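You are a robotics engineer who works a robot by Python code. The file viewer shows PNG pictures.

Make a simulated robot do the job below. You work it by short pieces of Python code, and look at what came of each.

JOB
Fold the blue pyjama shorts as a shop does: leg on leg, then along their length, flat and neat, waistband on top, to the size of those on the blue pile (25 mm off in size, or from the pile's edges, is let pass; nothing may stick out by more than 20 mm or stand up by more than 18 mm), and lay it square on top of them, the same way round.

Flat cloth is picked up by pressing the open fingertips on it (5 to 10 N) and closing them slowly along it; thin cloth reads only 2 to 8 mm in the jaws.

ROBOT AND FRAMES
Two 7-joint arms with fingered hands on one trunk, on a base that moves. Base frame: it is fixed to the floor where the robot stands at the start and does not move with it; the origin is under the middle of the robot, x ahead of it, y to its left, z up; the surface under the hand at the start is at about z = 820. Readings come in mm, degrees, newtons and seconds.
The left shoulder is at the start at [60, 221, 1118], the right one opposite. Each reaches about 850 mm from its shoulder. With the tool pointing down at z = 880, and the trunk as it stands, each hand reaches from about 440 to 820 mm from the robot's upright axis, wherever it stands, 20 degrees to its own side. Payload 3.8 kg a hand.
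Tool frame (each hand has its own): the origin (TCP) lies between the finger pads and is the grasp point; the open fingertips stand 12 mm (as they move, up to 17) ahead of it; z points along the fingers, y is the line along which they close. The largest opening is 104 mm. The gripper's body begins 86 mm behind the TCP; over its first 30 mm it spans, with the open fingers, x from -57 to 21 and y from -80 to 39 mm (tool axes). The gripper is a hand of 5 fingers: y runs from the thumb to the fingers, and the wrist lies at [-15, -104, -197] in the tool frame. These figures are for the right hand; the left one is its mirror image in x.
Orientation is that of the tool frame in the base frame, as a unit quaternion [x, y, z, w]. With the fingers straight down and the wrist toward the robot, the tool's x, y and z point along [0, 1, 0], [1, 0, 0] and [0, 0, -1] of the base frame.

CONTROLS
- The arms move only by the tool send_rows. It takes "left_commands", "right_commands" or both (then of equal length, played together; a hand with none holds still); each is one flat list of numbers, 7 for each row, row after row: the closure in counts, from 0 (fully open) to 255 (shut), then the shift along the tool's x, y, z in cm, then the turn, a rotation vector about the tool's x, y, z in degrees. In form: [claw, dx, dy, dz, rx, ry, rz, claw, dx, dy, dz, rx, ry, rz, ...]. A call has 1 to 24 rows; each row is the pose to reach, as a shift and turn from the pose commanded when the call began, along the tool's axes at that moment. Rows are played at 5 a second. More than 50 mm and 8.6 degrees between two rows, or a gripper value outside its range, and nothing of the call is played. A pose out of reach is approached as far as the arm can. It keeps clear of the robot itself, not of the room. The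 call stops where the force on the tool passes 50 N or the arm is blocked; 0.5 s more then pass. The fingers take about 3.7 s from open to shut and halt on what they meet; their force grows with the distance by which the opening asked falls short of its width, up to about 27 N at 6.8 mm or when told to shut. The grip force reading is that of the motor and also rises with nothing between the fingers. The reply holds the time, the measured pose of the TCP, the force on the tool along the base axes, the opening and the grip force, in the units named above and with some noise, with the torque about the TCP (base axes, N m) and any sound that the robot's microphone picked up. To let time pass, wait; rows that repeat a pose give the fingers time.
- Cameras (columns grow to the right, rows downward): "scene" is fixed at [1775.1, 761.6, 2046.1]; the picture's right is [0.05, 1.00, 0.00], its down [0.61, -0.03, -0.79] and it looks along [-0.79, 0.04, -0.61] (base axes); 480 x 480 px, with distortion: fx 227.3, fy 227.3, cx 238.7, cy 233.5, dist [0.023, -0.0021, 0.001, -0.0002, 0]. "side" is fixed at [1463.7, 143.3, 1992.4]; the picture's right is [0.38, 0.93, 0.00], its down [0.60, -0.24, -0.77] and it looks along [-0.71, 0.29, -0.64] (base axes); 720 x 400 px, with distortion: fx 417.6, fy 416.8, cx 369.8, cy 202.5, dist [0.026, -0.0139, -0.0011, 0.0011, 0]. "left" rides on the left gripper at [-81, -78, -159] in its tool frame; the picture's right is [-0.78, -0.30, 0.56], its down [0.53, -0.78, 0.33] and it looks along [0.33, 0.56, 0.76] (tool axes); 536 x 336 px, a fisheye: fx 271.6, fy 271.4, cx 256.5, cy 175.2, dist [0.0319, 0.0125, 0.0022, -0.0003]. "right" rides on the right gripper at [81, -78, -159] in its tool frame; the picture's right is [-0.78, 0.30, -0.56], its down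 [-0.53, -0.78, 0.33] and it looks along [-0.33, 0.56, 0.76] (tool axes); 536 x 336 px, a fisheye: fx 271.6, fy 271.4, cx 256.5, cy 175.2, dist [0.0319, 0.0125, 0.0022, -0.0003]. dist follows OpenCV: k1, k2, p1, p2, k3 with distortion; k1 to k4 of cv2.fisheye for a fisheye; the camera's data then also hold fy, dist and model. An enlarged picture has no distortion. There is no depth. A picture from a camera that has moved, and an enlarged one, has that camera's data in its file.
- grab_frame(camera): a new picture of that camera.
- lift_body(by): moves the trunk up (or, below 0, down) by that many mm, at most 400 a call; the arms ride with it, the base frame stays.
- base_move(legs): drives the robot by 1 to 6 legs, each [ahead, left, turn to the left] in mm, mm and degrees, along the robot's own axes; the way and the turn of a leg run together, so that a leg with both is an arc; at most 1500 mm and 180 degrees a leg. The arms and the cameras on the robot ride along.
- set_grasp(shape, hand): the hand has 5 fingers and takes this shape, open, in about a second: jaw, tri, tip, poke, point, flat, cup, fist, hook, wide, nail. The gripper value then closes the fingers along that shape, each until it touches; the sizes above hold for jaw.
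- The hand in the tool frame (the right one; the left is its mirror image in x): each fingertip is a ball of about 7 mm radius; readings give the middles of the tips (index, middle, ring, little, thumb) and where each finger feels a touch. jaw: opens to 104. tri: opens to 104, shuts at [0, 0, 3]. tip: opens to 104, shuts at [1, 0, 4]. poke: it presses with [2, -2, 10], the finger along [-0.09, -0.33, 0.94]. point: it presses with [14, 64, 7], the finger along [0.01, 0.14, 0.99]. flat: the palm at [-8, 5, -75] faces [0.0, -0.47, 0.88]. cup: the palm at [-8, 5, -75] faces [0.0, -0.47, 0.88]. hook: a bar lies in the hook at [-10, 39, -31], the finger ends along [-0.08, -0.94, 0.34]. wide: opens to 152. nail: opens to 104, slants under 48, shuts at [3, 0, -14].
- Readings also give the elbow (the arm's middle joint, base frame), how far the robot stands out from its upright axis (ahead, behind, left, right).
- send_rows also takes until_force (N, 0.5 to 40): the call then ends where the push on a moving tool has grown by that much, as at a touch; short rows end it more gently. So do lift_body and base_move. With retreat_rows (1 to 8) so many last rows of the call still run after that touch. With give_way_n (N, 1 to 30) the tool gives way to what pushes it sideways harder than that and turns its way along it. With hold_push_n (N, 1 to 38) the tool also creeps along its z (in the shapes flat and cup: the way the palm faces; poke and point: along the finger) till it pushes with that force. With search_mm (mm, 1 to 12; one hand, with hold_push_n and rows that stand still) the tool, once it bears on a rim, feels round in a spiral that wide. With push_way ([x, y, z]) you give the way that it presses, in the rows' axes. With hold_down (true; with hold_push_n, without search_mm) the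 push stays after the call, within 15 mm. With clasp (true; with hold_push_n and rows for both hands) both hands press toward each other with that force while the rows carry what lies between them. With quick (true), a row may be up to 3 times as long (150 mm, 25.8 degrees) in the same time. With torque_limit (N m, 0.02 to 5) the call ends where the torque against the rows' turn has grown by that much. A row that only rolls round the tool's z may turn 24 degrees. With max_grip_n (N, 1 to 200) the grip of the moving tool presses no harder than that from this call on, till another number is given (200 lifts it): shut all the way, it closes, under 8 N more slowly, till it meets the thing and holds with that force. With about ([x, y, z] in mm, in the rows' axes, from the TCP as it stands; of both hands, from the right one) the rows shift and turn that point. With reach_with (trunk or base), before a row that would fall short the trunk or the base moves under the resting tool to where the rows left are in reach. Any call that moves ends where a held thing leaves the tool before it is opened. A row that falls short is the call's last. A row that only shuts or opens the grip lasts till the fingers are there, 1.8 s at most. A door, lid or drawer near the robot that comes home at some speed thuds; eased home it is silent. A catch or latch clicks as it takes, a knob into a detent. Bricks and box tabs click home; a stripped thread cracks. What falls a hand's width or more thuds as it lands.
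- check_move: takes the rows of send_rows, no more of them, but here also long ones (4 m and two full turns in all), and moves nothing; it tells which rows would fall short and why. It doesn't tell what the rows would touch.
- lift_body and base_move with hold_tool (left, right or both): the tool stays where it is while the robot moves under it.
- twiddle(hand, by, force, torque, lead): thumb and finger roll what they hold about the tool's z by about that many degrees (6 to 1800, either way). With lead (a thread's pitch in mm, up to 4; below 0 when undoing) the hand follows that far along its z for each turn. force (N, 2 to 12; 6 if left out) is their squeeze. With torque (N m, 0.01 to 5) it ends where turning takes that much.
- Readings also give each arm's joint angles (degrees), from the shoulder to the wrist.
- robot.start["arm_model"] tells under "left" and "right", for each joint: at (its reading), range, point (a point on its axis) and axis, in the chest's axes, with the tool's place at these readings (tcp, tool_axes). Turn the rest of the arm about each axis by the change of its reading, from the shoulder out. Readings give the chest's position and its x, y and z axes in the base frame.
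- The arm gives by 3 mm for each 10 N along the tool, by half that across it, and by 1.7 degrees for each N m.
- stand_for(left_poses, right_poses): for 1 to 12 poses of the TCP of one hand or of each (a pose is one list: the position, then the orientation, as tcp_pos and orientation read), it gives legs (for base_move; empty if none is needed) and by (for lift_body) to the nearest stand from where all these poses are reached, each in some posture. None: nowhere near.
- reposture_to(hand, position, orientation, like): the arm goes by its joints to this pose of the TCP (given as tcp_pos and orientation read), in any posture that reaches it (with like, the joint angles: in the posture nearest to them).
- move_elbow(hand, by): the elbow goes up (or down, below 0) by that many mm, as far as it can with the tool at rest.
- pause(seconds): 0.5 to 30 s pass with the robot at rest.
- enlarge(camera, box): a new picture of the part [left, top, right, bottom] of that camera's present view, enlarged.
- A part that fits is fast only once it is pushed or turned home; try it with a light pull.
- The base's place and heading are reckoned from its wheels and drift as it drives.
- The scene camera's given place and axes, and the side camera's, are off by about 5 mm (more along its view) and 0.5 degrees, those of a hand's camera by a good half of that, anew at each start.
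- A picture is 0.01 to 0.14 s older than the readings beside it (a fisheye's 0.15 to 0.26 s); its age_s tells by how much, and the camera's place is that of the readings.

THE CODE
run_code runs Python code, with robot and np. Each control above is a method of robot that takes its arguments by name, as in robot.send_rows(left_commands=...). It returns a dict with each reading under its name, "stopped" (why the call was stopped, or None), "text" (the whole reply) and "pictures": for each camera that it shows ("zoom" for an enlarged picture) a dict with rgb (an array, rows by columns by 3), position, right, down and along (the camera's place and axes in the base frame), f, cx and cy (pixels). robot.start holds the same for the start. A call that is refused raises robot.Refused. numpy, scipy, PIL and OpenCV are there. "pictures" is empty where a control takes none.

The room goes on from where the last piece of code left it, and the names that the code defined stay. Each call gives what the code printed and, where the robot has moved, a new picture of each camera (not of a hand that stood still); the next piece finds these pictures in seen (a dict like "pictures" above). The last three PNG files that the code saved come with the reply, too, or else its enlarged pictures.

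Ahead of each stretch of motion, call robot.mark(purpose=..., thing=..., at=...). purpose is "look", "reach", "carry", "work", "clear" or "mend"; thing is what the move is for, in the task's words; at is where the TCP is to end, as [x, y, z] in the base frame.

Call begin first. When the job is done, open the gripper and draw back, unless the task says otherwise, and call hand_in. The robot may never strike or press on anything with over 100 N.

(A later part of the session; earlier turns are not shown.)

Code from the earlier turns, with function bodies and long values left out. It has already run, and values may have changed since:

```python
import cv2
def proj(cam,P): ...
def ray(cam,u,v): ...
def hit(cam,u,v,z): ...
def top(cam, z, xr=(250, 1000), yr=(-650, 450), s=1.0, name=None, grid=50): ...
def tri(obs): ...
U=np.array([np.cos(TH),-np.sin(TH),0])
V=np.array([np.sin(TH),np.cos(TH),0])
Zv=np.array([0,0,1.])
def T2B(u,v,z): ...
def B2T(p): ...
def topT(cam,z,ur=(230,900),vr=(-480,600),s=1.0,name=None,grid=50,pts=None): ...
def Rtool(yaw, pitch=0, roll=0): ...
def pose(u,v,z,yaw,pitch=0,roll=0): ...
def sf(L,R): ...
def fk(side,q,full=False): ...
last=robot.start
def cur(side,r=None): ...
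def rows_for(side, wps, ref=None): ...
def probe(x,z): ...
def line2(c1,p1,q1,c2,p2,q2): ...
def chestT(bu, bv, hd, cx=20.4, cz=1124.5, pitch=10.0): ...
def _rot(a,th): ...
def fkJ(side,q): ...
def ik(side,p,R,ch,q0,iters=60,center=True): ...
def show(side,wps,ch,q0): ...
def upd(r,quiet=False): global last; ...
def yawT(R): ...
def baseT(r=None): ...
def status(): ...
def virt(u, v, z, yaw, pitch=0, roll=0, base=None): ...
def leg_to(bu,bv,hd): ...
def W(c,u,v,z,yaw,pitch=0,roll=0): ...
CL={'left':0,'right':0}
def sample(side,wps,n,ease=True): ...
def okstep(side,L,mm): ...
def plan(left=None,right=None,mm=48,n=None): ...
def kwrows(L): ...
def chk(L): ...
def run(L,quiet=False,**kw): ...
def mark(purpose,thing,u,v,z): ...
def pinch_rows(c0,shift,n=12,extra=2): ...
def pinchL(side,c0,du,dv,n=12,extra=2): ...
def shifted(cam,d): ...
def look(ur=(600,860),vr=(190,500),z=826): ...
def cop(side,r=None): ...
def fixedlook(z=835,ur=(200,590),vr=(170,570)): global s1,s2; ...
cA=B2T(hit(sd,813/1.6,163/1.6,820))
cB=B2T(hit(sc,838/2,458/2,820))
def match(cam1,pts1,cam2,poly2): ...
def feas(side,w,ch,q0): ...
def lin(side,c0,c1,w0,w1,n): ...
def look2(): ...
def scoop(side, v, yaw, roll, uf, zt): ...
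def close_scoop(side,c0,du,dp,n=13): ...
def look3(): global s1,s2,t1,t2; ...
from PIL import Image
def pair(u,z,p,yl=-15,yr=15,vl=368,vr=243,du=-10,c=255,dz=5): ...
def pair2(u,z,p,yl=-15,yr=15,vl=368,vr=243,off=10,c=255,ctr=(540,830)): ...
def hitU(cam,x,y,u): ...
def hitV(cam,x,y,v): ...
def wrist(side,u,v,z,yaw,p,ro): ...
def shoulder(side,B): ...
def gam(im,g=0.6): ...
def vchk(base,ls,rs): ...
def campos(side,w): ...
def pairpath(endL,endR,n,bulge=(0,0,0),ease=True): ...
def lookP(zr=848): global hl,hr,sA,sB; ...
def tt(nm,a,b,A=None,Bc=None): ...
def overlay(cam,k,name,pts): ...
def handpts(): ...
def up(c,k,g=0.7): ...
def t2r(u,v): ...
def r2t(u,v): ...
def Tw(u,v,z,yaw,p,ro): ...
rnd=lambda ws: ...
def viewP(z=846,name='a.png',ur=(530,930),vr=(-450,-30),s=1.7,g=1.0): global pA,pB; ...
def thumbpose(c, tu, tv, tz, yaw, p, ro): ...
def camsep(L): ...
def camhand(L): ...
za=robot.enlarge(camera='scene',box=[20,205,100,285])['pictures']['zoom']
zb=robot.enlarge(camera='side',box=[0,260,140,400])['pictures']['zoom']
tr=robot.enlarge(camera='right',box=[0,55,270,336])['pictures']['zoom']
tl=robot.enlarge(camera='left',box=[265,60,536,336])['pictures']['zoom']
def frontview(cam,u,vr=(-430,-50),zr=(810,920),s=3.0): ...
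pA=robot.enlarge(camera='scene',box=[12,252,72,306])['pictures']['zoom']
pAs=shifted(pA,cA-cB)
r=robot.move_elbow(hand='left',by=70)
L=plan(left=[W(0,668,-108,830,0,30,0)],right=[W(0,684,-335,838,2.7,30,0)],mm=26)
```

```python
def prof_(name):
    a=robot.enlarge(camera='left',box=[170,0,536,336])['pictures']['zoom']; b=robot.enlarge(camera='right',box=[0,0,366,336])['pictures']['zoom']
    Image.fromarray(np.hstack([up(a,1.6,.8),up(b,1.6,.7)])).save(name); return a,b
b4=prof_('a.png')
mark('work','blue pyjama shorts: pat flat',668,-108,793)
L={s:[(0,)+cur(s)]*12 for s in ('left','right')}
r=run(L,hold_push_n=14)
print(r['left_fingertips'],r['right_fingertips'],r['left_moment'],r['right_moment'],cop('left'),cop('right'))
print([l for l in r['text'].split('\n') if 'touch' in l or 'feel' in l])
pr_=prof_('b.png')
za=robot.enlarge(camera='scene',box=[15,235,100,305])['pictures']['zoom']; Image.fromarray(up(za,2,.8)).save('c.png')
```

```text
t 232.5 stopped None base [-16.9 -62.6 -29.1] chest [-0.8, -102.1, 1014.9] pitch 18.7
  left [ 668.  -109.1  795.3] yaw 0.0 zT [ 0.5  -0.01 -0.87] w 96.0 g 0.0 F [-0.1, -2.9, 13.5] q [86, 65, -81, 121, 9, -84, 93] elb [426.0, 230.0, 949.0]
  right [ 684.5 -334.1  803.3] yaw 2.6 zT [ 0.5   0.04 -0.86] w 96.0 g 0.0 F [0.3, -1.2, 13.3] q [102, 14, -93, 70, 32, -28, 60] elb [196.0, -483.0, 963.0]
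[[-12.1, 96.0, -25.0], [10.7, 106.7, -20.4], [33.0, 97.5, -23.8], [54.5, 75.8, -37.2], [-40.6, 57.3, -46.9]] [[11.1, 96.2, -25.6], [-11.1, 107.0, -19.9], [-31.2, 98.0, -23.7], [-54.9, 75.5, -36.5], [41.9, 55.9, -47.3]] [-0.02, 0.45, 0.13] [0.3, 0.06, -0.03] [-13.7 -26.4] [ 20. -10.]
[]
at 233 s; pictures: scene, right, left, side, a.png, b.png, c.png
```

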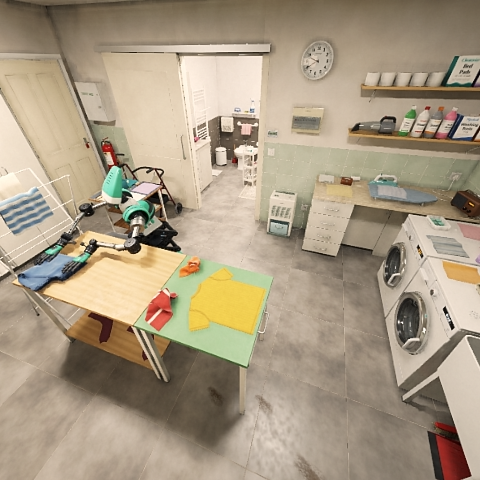

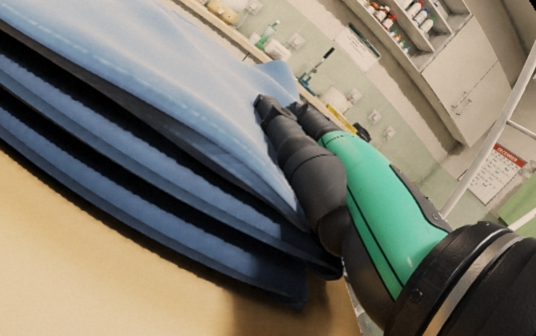

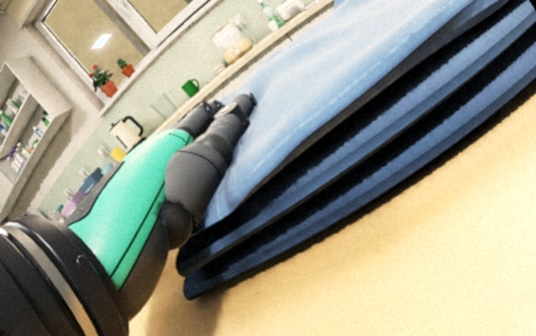

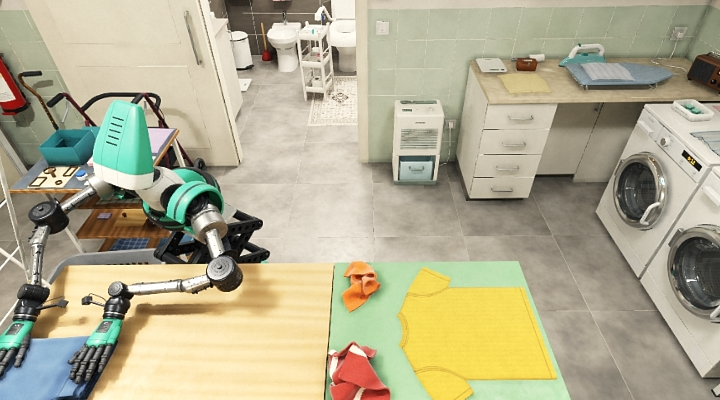

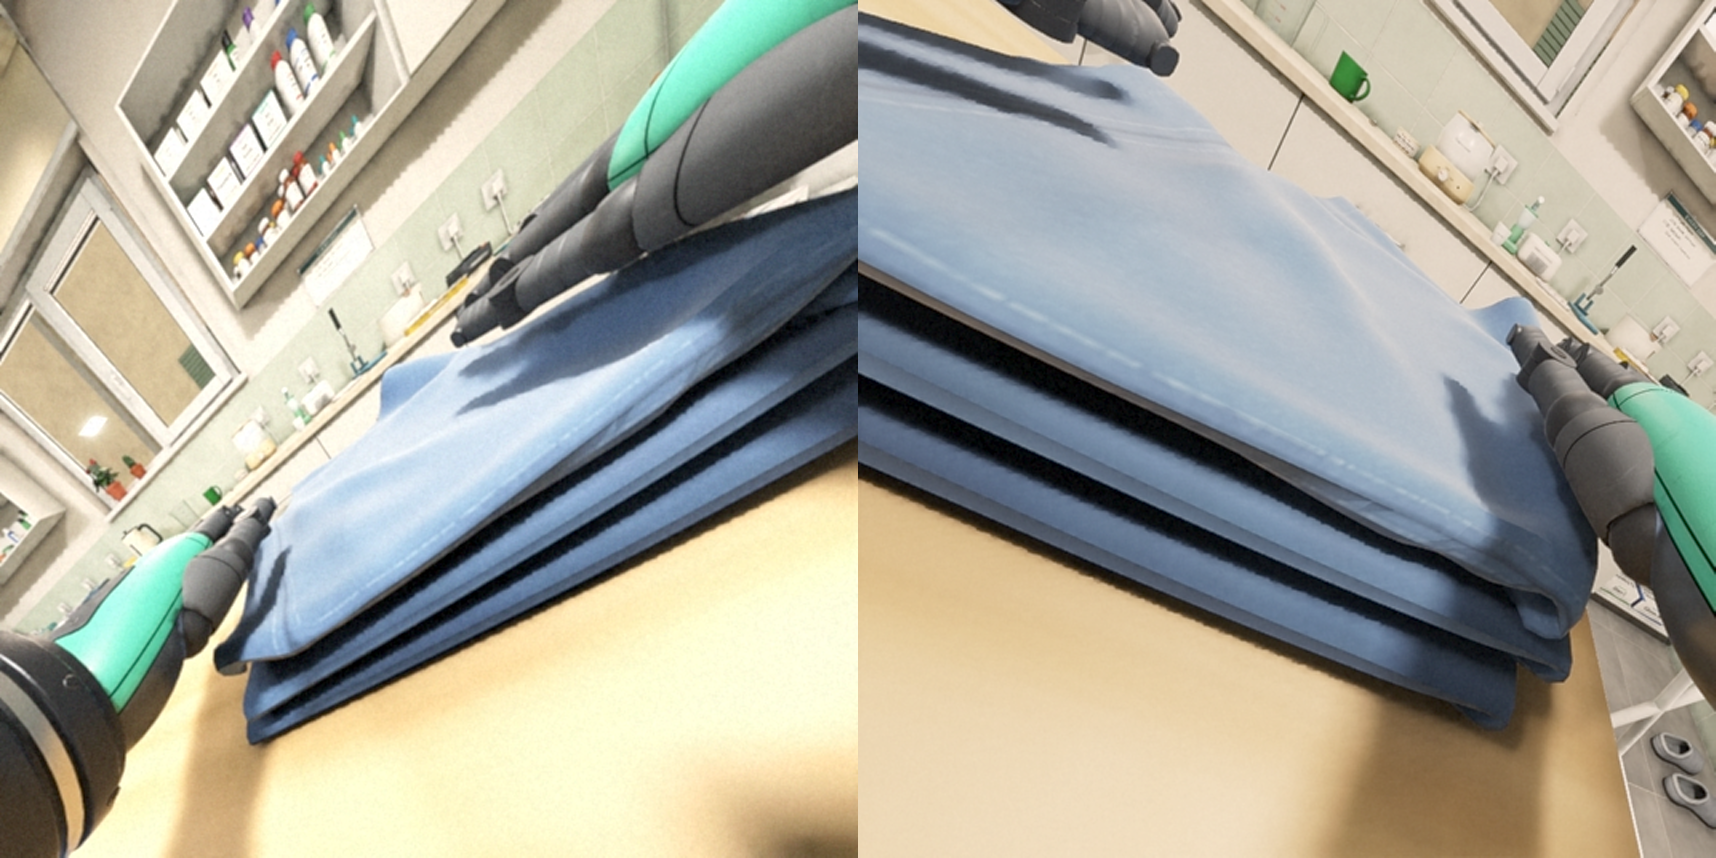

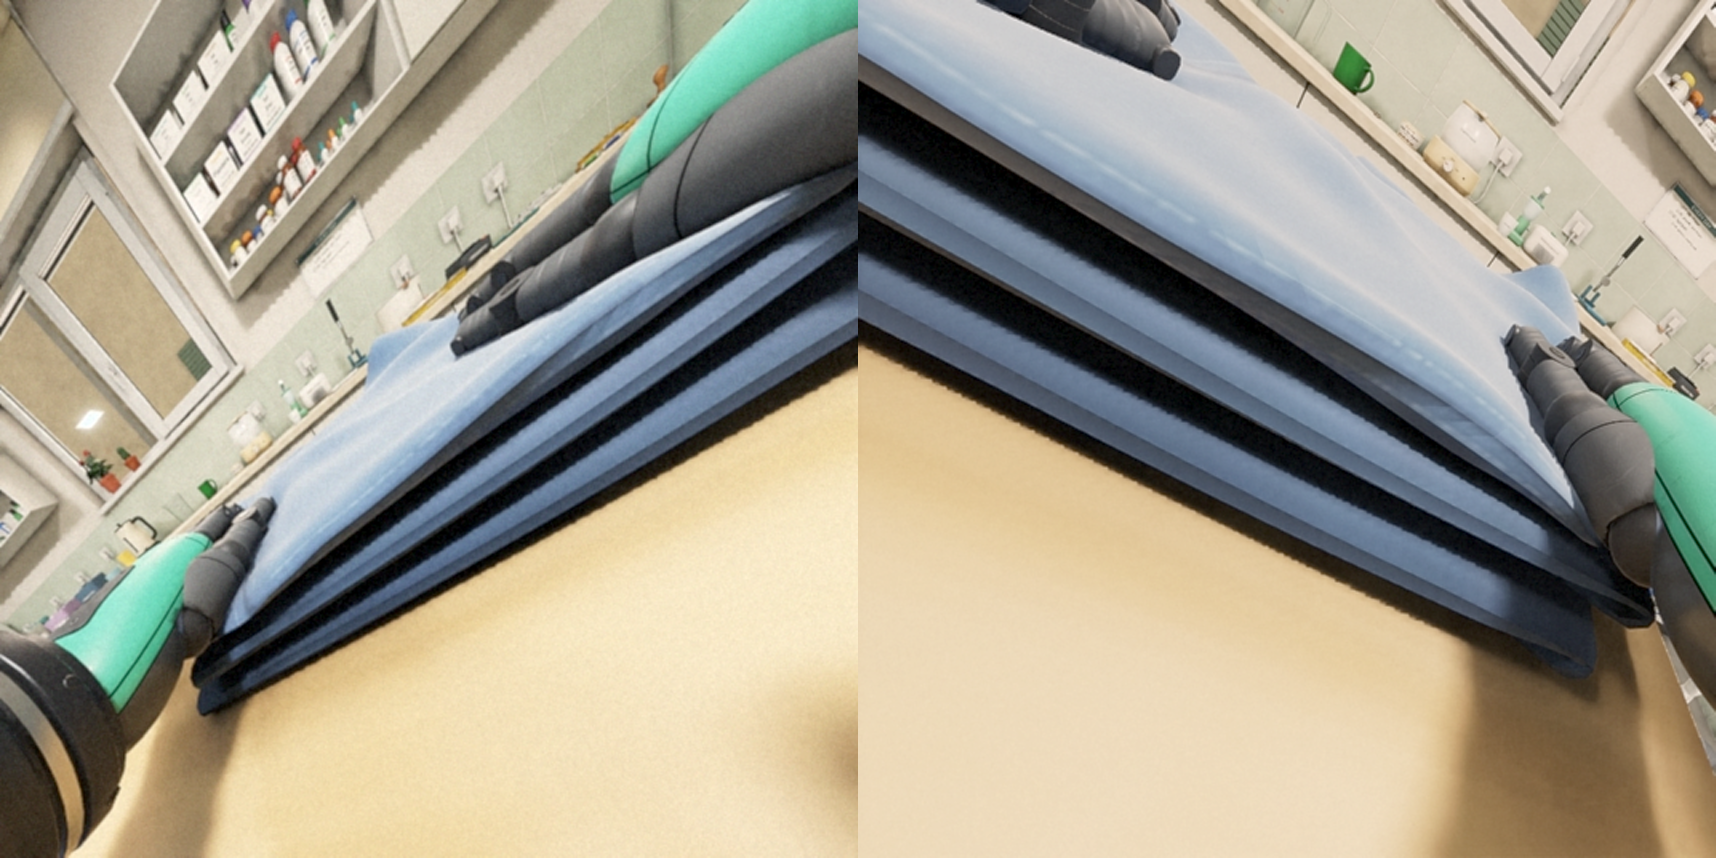

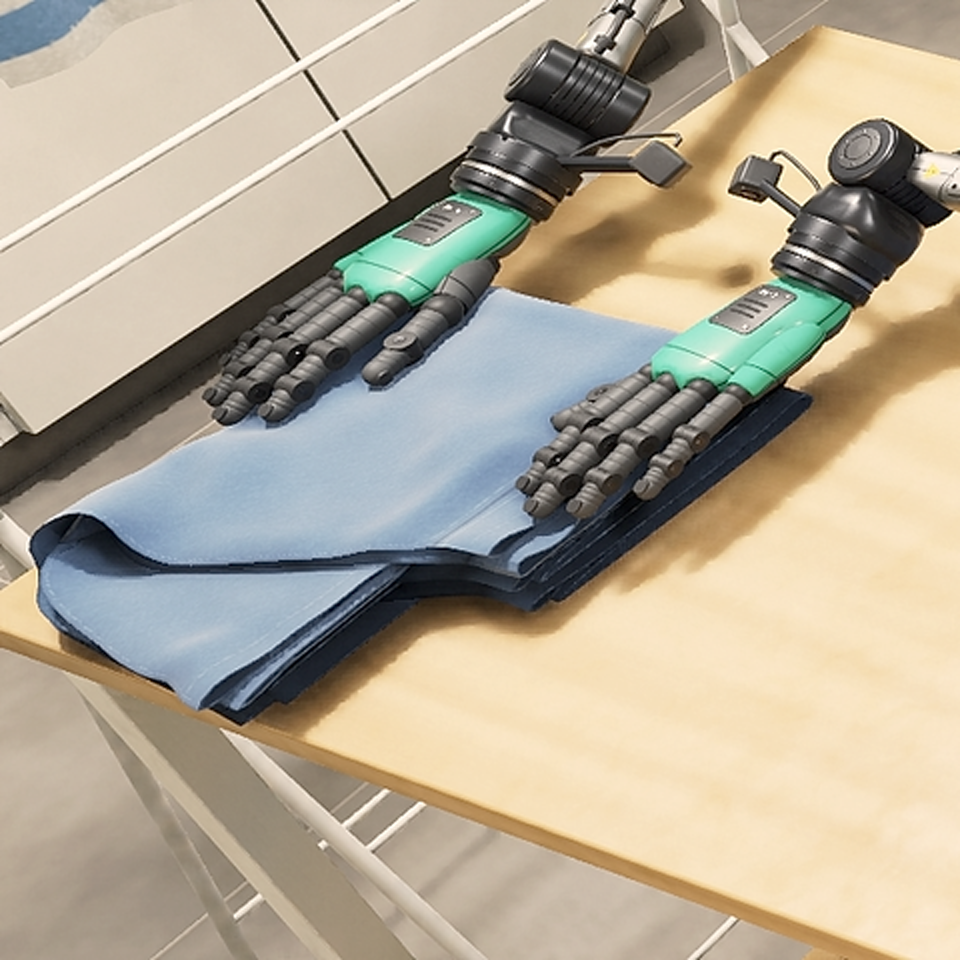

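```python
L=plan(left=[W(0,668,-107,830,-0.6,30,0)],right=[W(0,684,-335.5,838,3,30,0)],n=3)
mark('work','blue pyjama shorts: pat flat',668,-107,830)
run(L)
af=prof_('b.png')
Image.fromarray(np.vstack([np.hstack([up(b4[0],1.3,.8),up(b4[1],1.3,.7)]),np.hstack([up(af[0],1.3,.8),up(af[1],1.3,.7)])])).save('b.png')
za=robot.enlarge(camera='scene',box=[15,235,100,305])['pictures']['zoom']; Image.fromarray(up(za,2,.8)).save('c.png')
```

```text
t 234.7 stopped None base [-17.  -62.5 -29.1] chest [1.9, -103.4, 1014.5] pitch 18.9
  left [ 668.7 -105.9  820.8] yaw -0.5 zT [ 0.5   0.01 -0.87] w 96.0 g 0.0 F [-0.2, -0.3, -0.3] q [88, 66, -79, 123, 12, -85, 90] elb [426.0, 234.0, 956.0]
  right [ 685.7 -335.8  829.1] yaw 3.5 zT [ 0.5   0.02 -0.86] w 0.0 g 0.0 F [-0.1, -0.5, -0.5] q [104, 15, -93, 72, 36, -30, 57] elb [194.0, -488.0, 978.0]
at 235 s; pictures: scene, right, left, side, b.png, c.png
```

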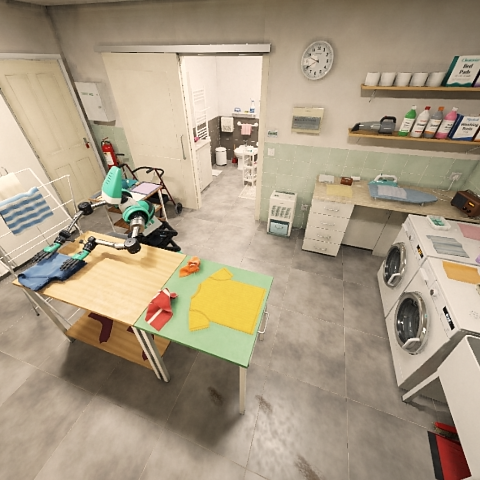

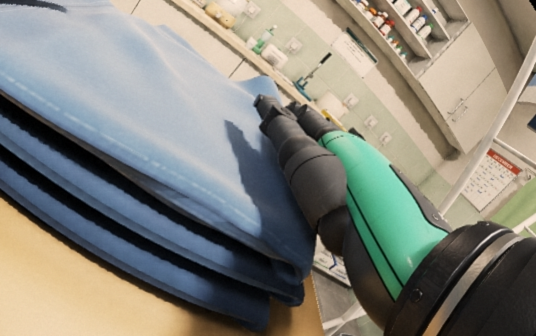

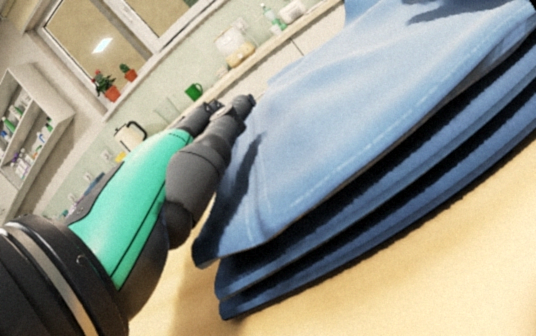

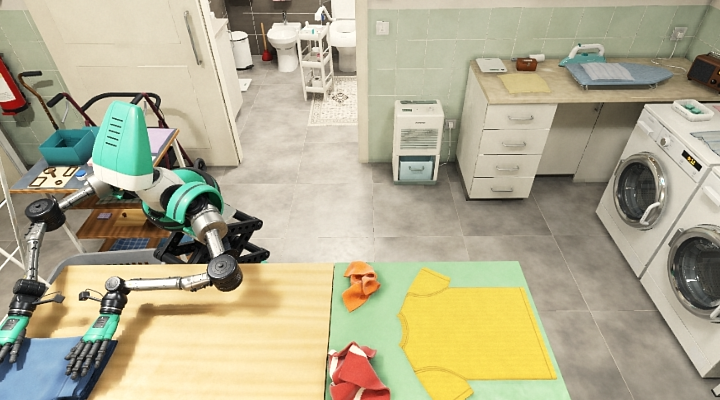

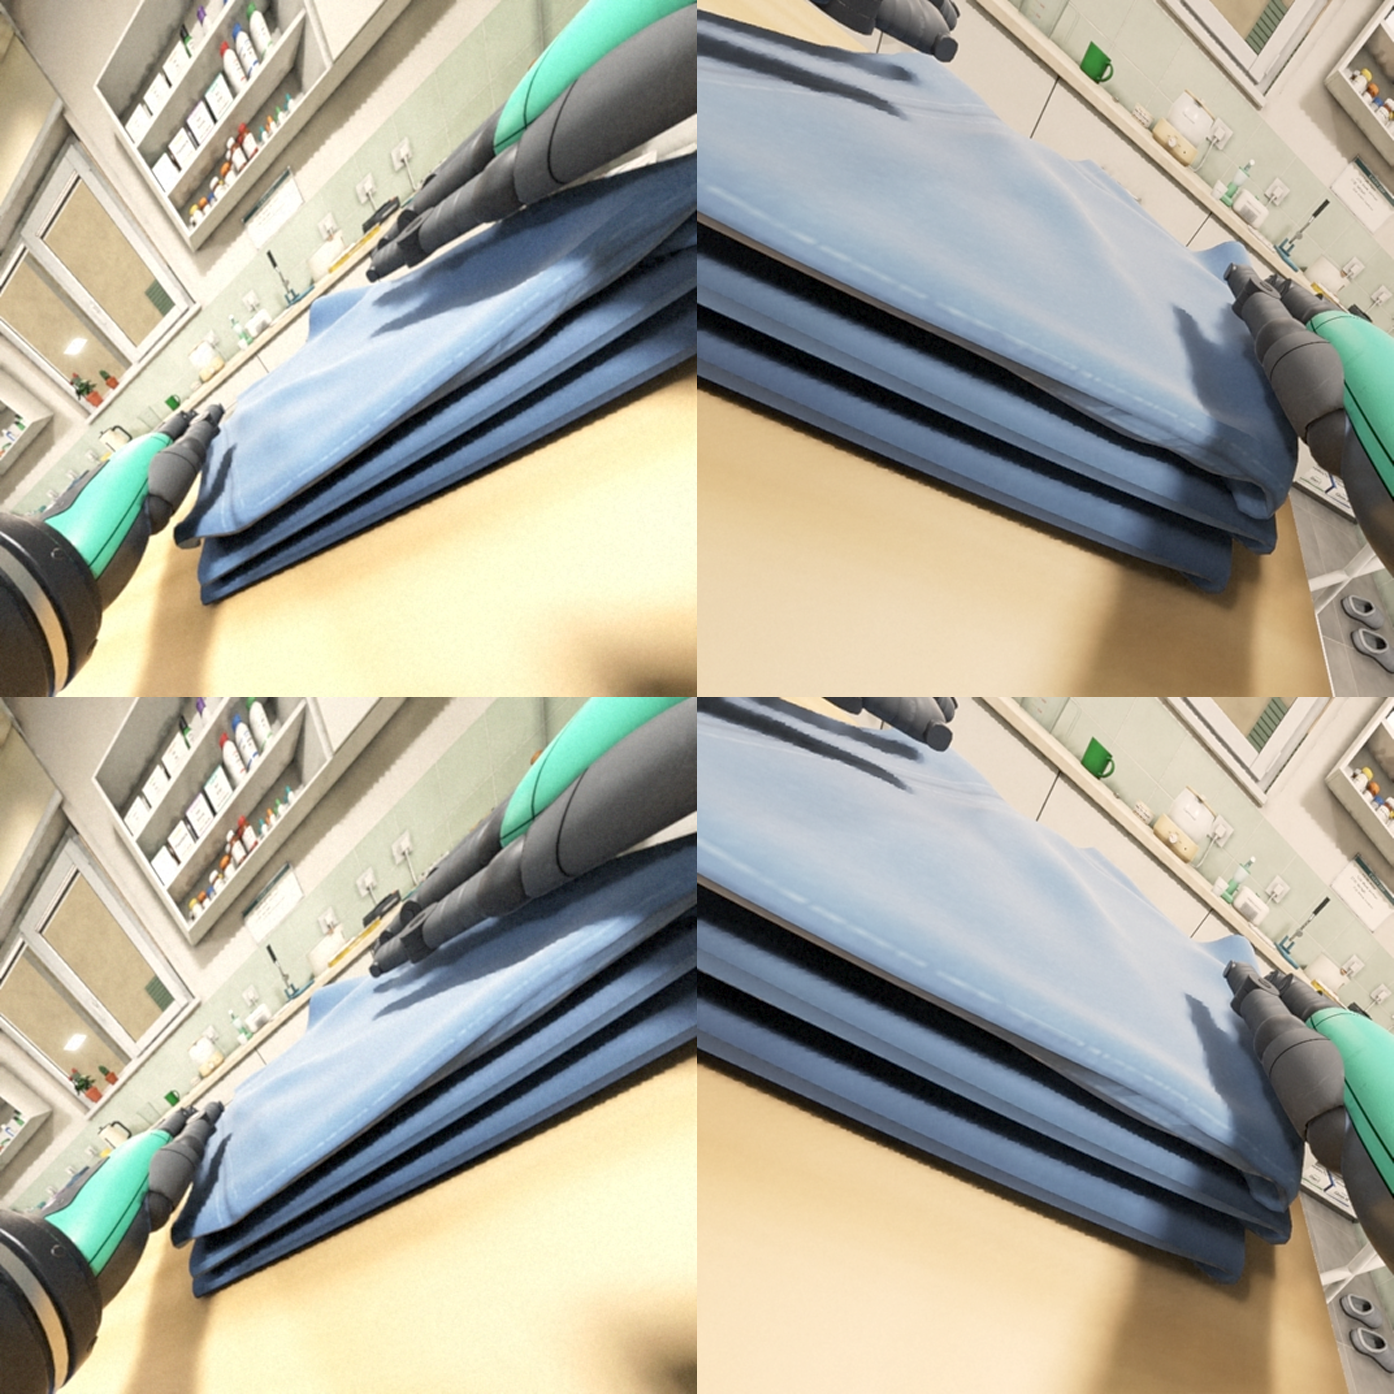

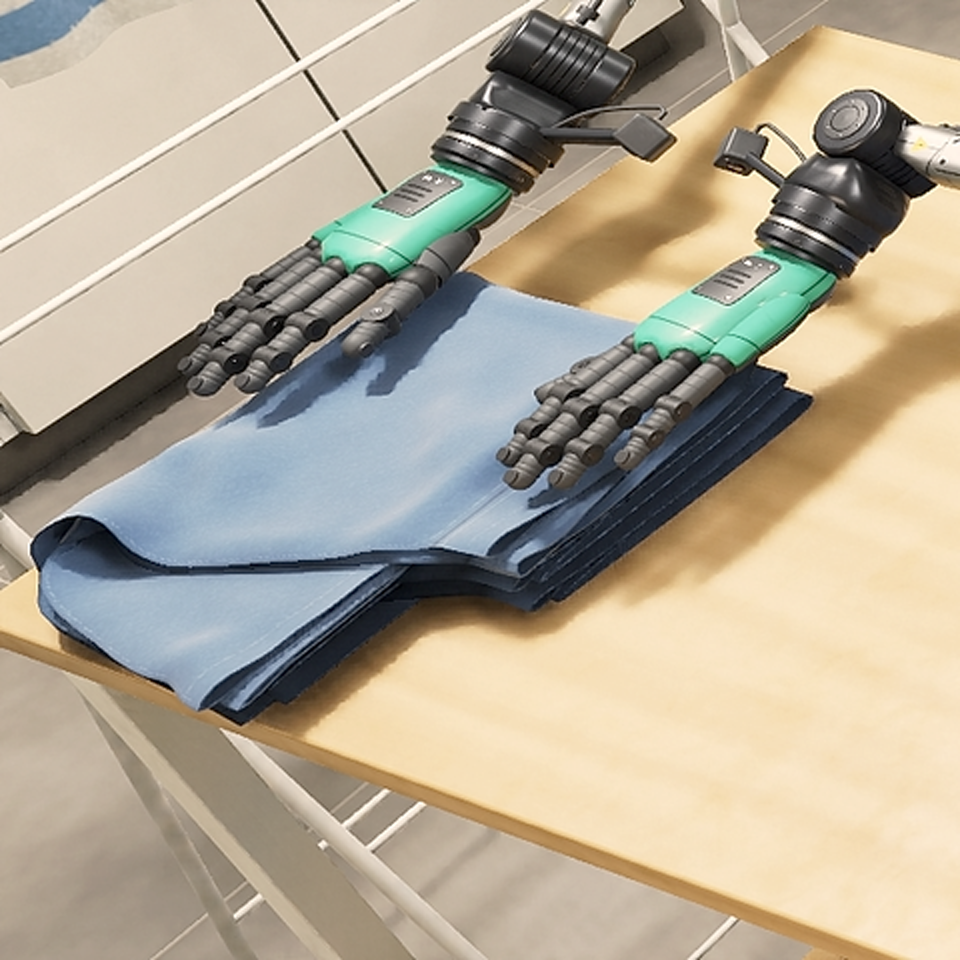

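```python
Image.fromarray(np.vstack([frontview(c,622,vr=(-380,-150),zr=(815,905),s=4.5) for c in (b4[1],pr_[1],af[1])])).save('a.png')
Image.fromarray(np.vstack([frontview(c,606,vr=(-300,-70),zr=(810,900),s=4.5) for c in (b4[0],pr_[0],af[0])])).save('b.png')
Image.fromarray(np.vstack([np.hstack([frontview(c,u,vr=(-400,-60),zr=(830,920),s=2.4) for u in (795,875)]) for c in (b4[1],pr_[1],af[1],af[0])])).save('c.png')
print([np.round(B2T(c['position'])) for c in (b4[1],pr_[1],af[1],af[0])])
```

```text
[array([ 534., -262.,  937.]), array([ 534., -263.,  903.]), array([ 535., -262.,  927.]), array([ 521., -187.,  919.])]
at 235 s; pictures: a.png, b.png, c.png
```

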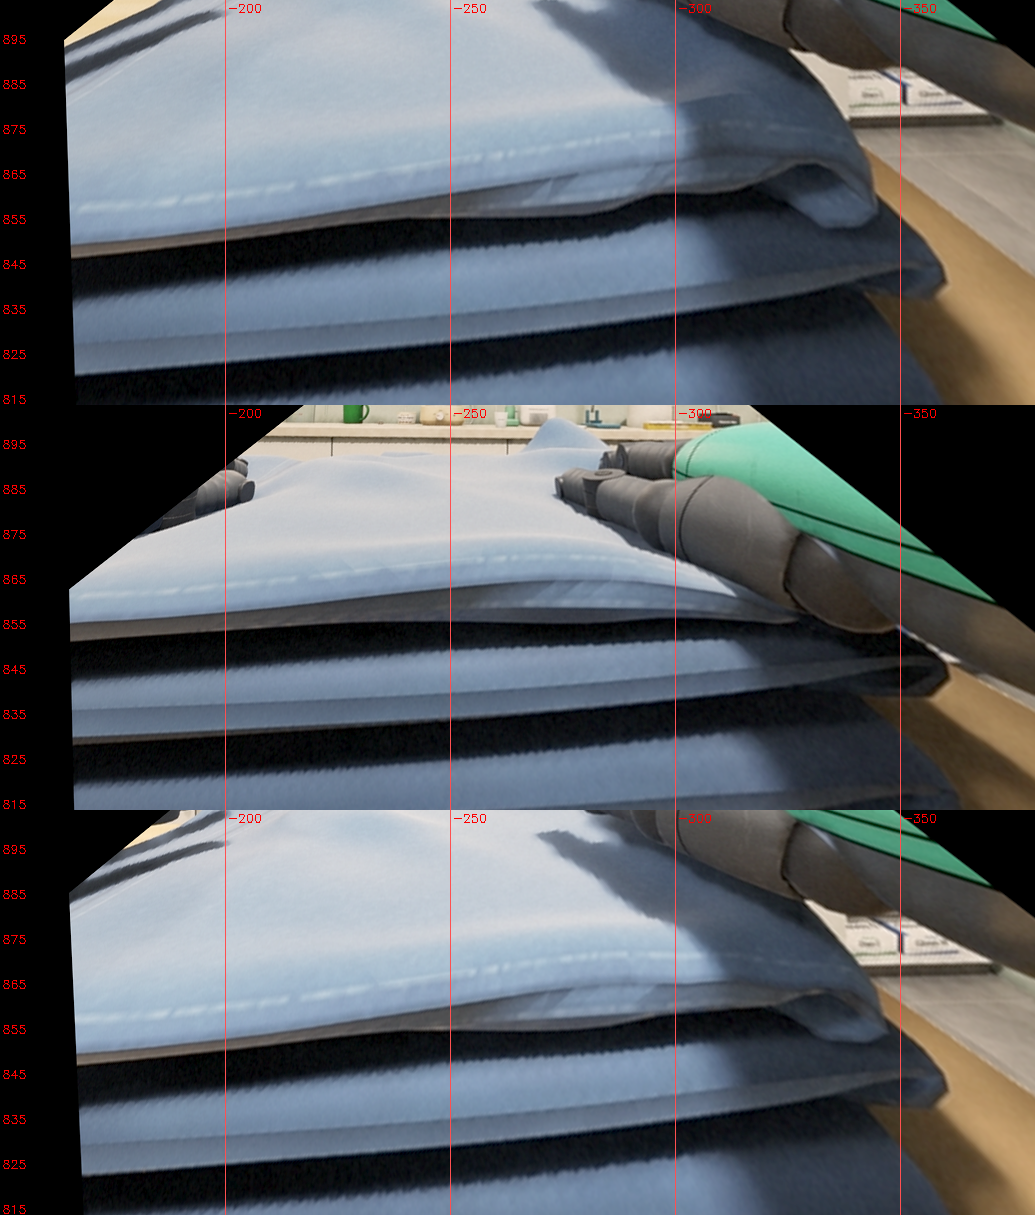

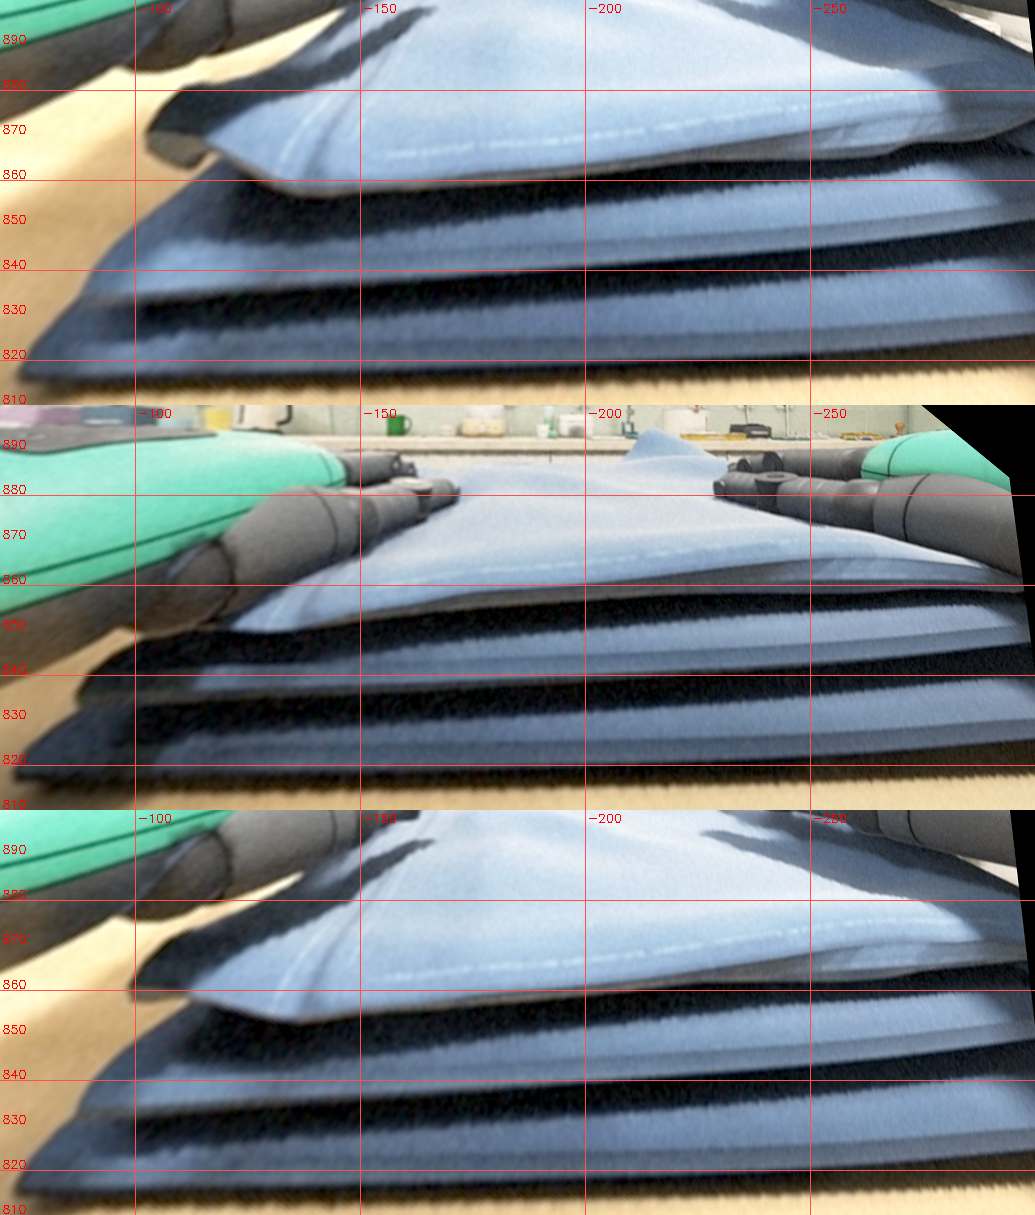

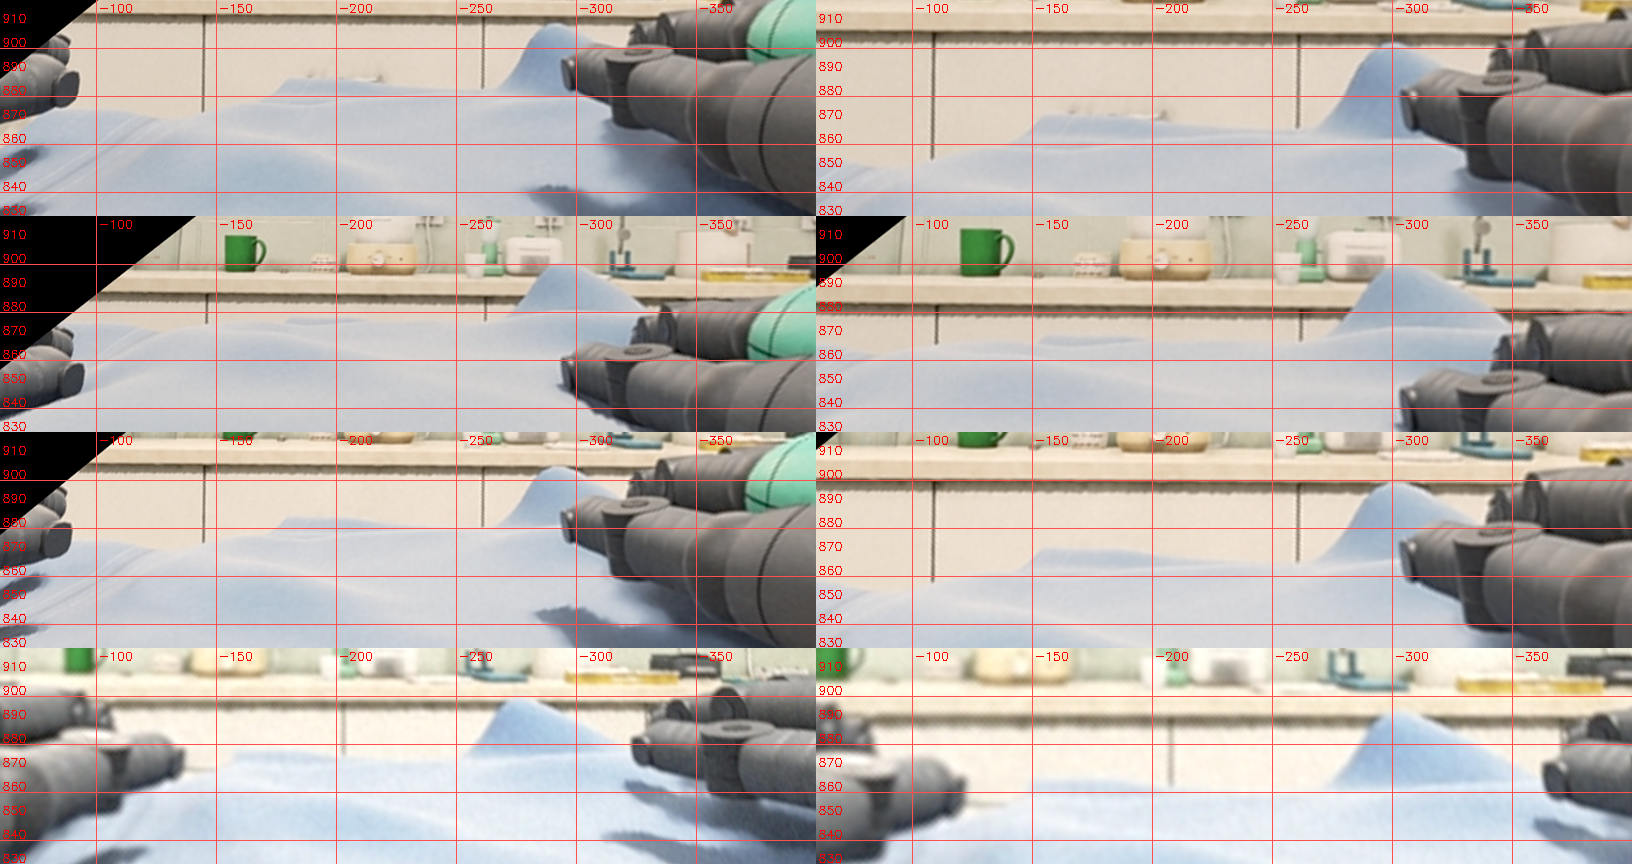

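```python
def sideview(cam,v,ur=(590,920),zr=(830,910),s=3.6,g=.7):
    X=ur[0]+(np.arange(int((ur[1]-ur[0])*s))+.5)/s; Z=zr[1]-(np.arange(int((zr[1]-zr[0])*s))+.5)/s
    Vv=v+0.047*(X-750)
    P=X[None,:,None]*U+Vv[None,:,None]*V+Z[:,None,None]*Zv; uv=proj(cam,P).astype(np.float32)
    im=gam(cv2.remap(np.ascontiguousarray(cam['rgb']),uv[...,0],uv[...,1],cv2.INTER_CUBIC),g).copy()
    for z in range(int(zr[0]),int(zr[1]),10):
        r=int((zr[1]-z)*s); cv2.line(im,(0,r),(im.shape[1],r),(255,80,80),1); cv2.putText(im,str(z),(2,r-2),0,.4,(255,0,0),1)
    for x in range(int(np.ceil(ur[0]/50))*50,int(ur[1]),50):
        c=int((x-ur[0])*s); cv2.line(im,(c,0),(c,im.shape[0]),(255,80,80),1); cv2.putText(im,str(x),(c+2,12),0,.4,(255,0,0),1)
    return im
Image.fromarray(np.vstack([sideview(b4[0],-330),sideview(af[0],-330),sideview(b4[1],-95),sideview(af[1],-95)])).save('a.png')
```

```text
at 235 s; pictures: a.png
```

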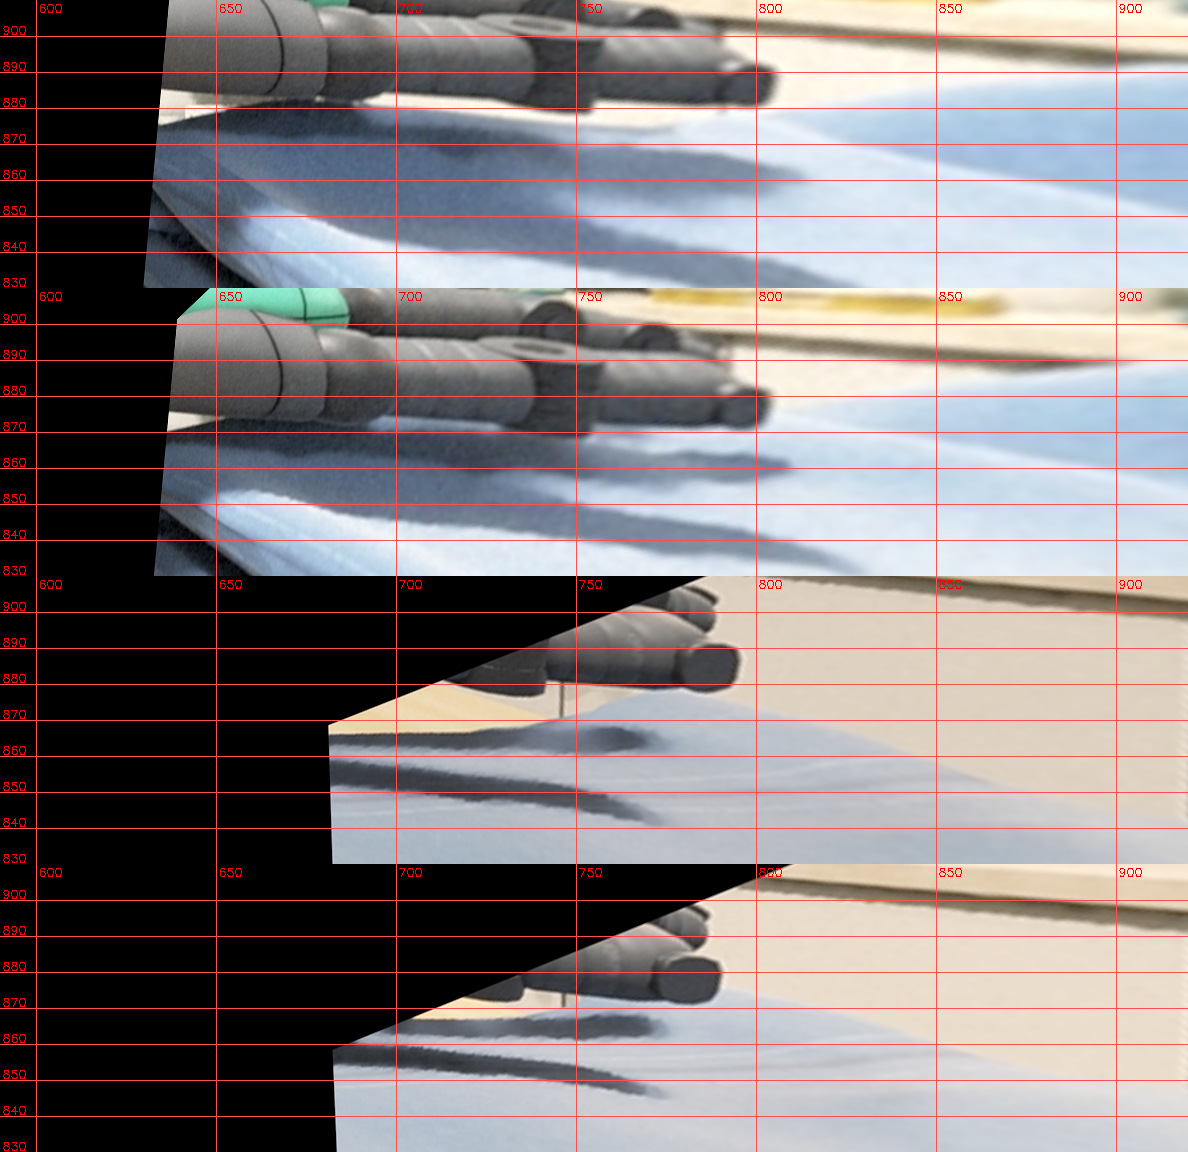

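```python
L=plan(left=[W(0,690,-104,838,0,28,-2),W(0,724,-101,832,1,25.5,-4),W(0,727,-101,815,1,25.5,-4)],right=[W(0,700,-335,842,3,28,2),W(0,729,-334,838,3,25.5,4),W(0,732,-334,822,3,25.5,4)],n=7)
print(camsep(L))
if chk(L):
    mark('work','blue pyjama shorts: pat flat',727,-101,797)
    run(L,quiet=True)
    L={s:[(0,)+cur(s)]*10 for s in ('left','right')}
    r=run(L,hold_push_n=20)
    print(r['left_fingertips'],r['right_fingertips'],cop('left'),cop('right'))
    pr2=prof_('b.png')
    za=robot.enlarge(camera='scene',box=[15,235,100,305])['pictures']['zoom']; Image.fromarray(up(za,2,.8)).save('c.png')
```

```text
[81, 86, 91, 95, 98, 99, 99]
7 rows: every row is in reach
t 239.4 stopped None base [-17.  -62.5 -29.1] chest [-1.2, -100.4, 1015.1] pitch 18.6
  left [ 725.7 -102.3  790.6] yaw 1.3 zT [ 0.43 -0.08 -0.9 ] w 0.0 g 0.1 F [6.4, -1.3, 18.4] q [85, 65, -75, 109, 16, -70, 89] elb [425.0, 230.0, 947.0]
  right [ 729.1 -330.8  800.5] yaw 2.4 zT [ 0.44  0.1  -0.89] w 0.0 g 0.0 F [1.0, 0.2, 18.4] q [103, 0, -94, 44, 68, -21, 28] elb [231.0, -424.0, 969.0]
[[-12.3, 96.7, -25.5], [10.7, 106.7, -20.4], [33.0, 97.5, -23.8], [54.5, 75.8, -37.2], [-38.6, 56.8, -48.0]] [[12.3, 97.0, -25.6], [-11.2, 106.3, -18.5], [-31.2, 98.0, -23.7], [-54.9, 75.5, -36.5], [41.0, 55.8, -47.4]] [-22.9 -34.2] [9.8 3.6]
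at 240 s; pictures: scene, right, left, side, b.png, c.png
```

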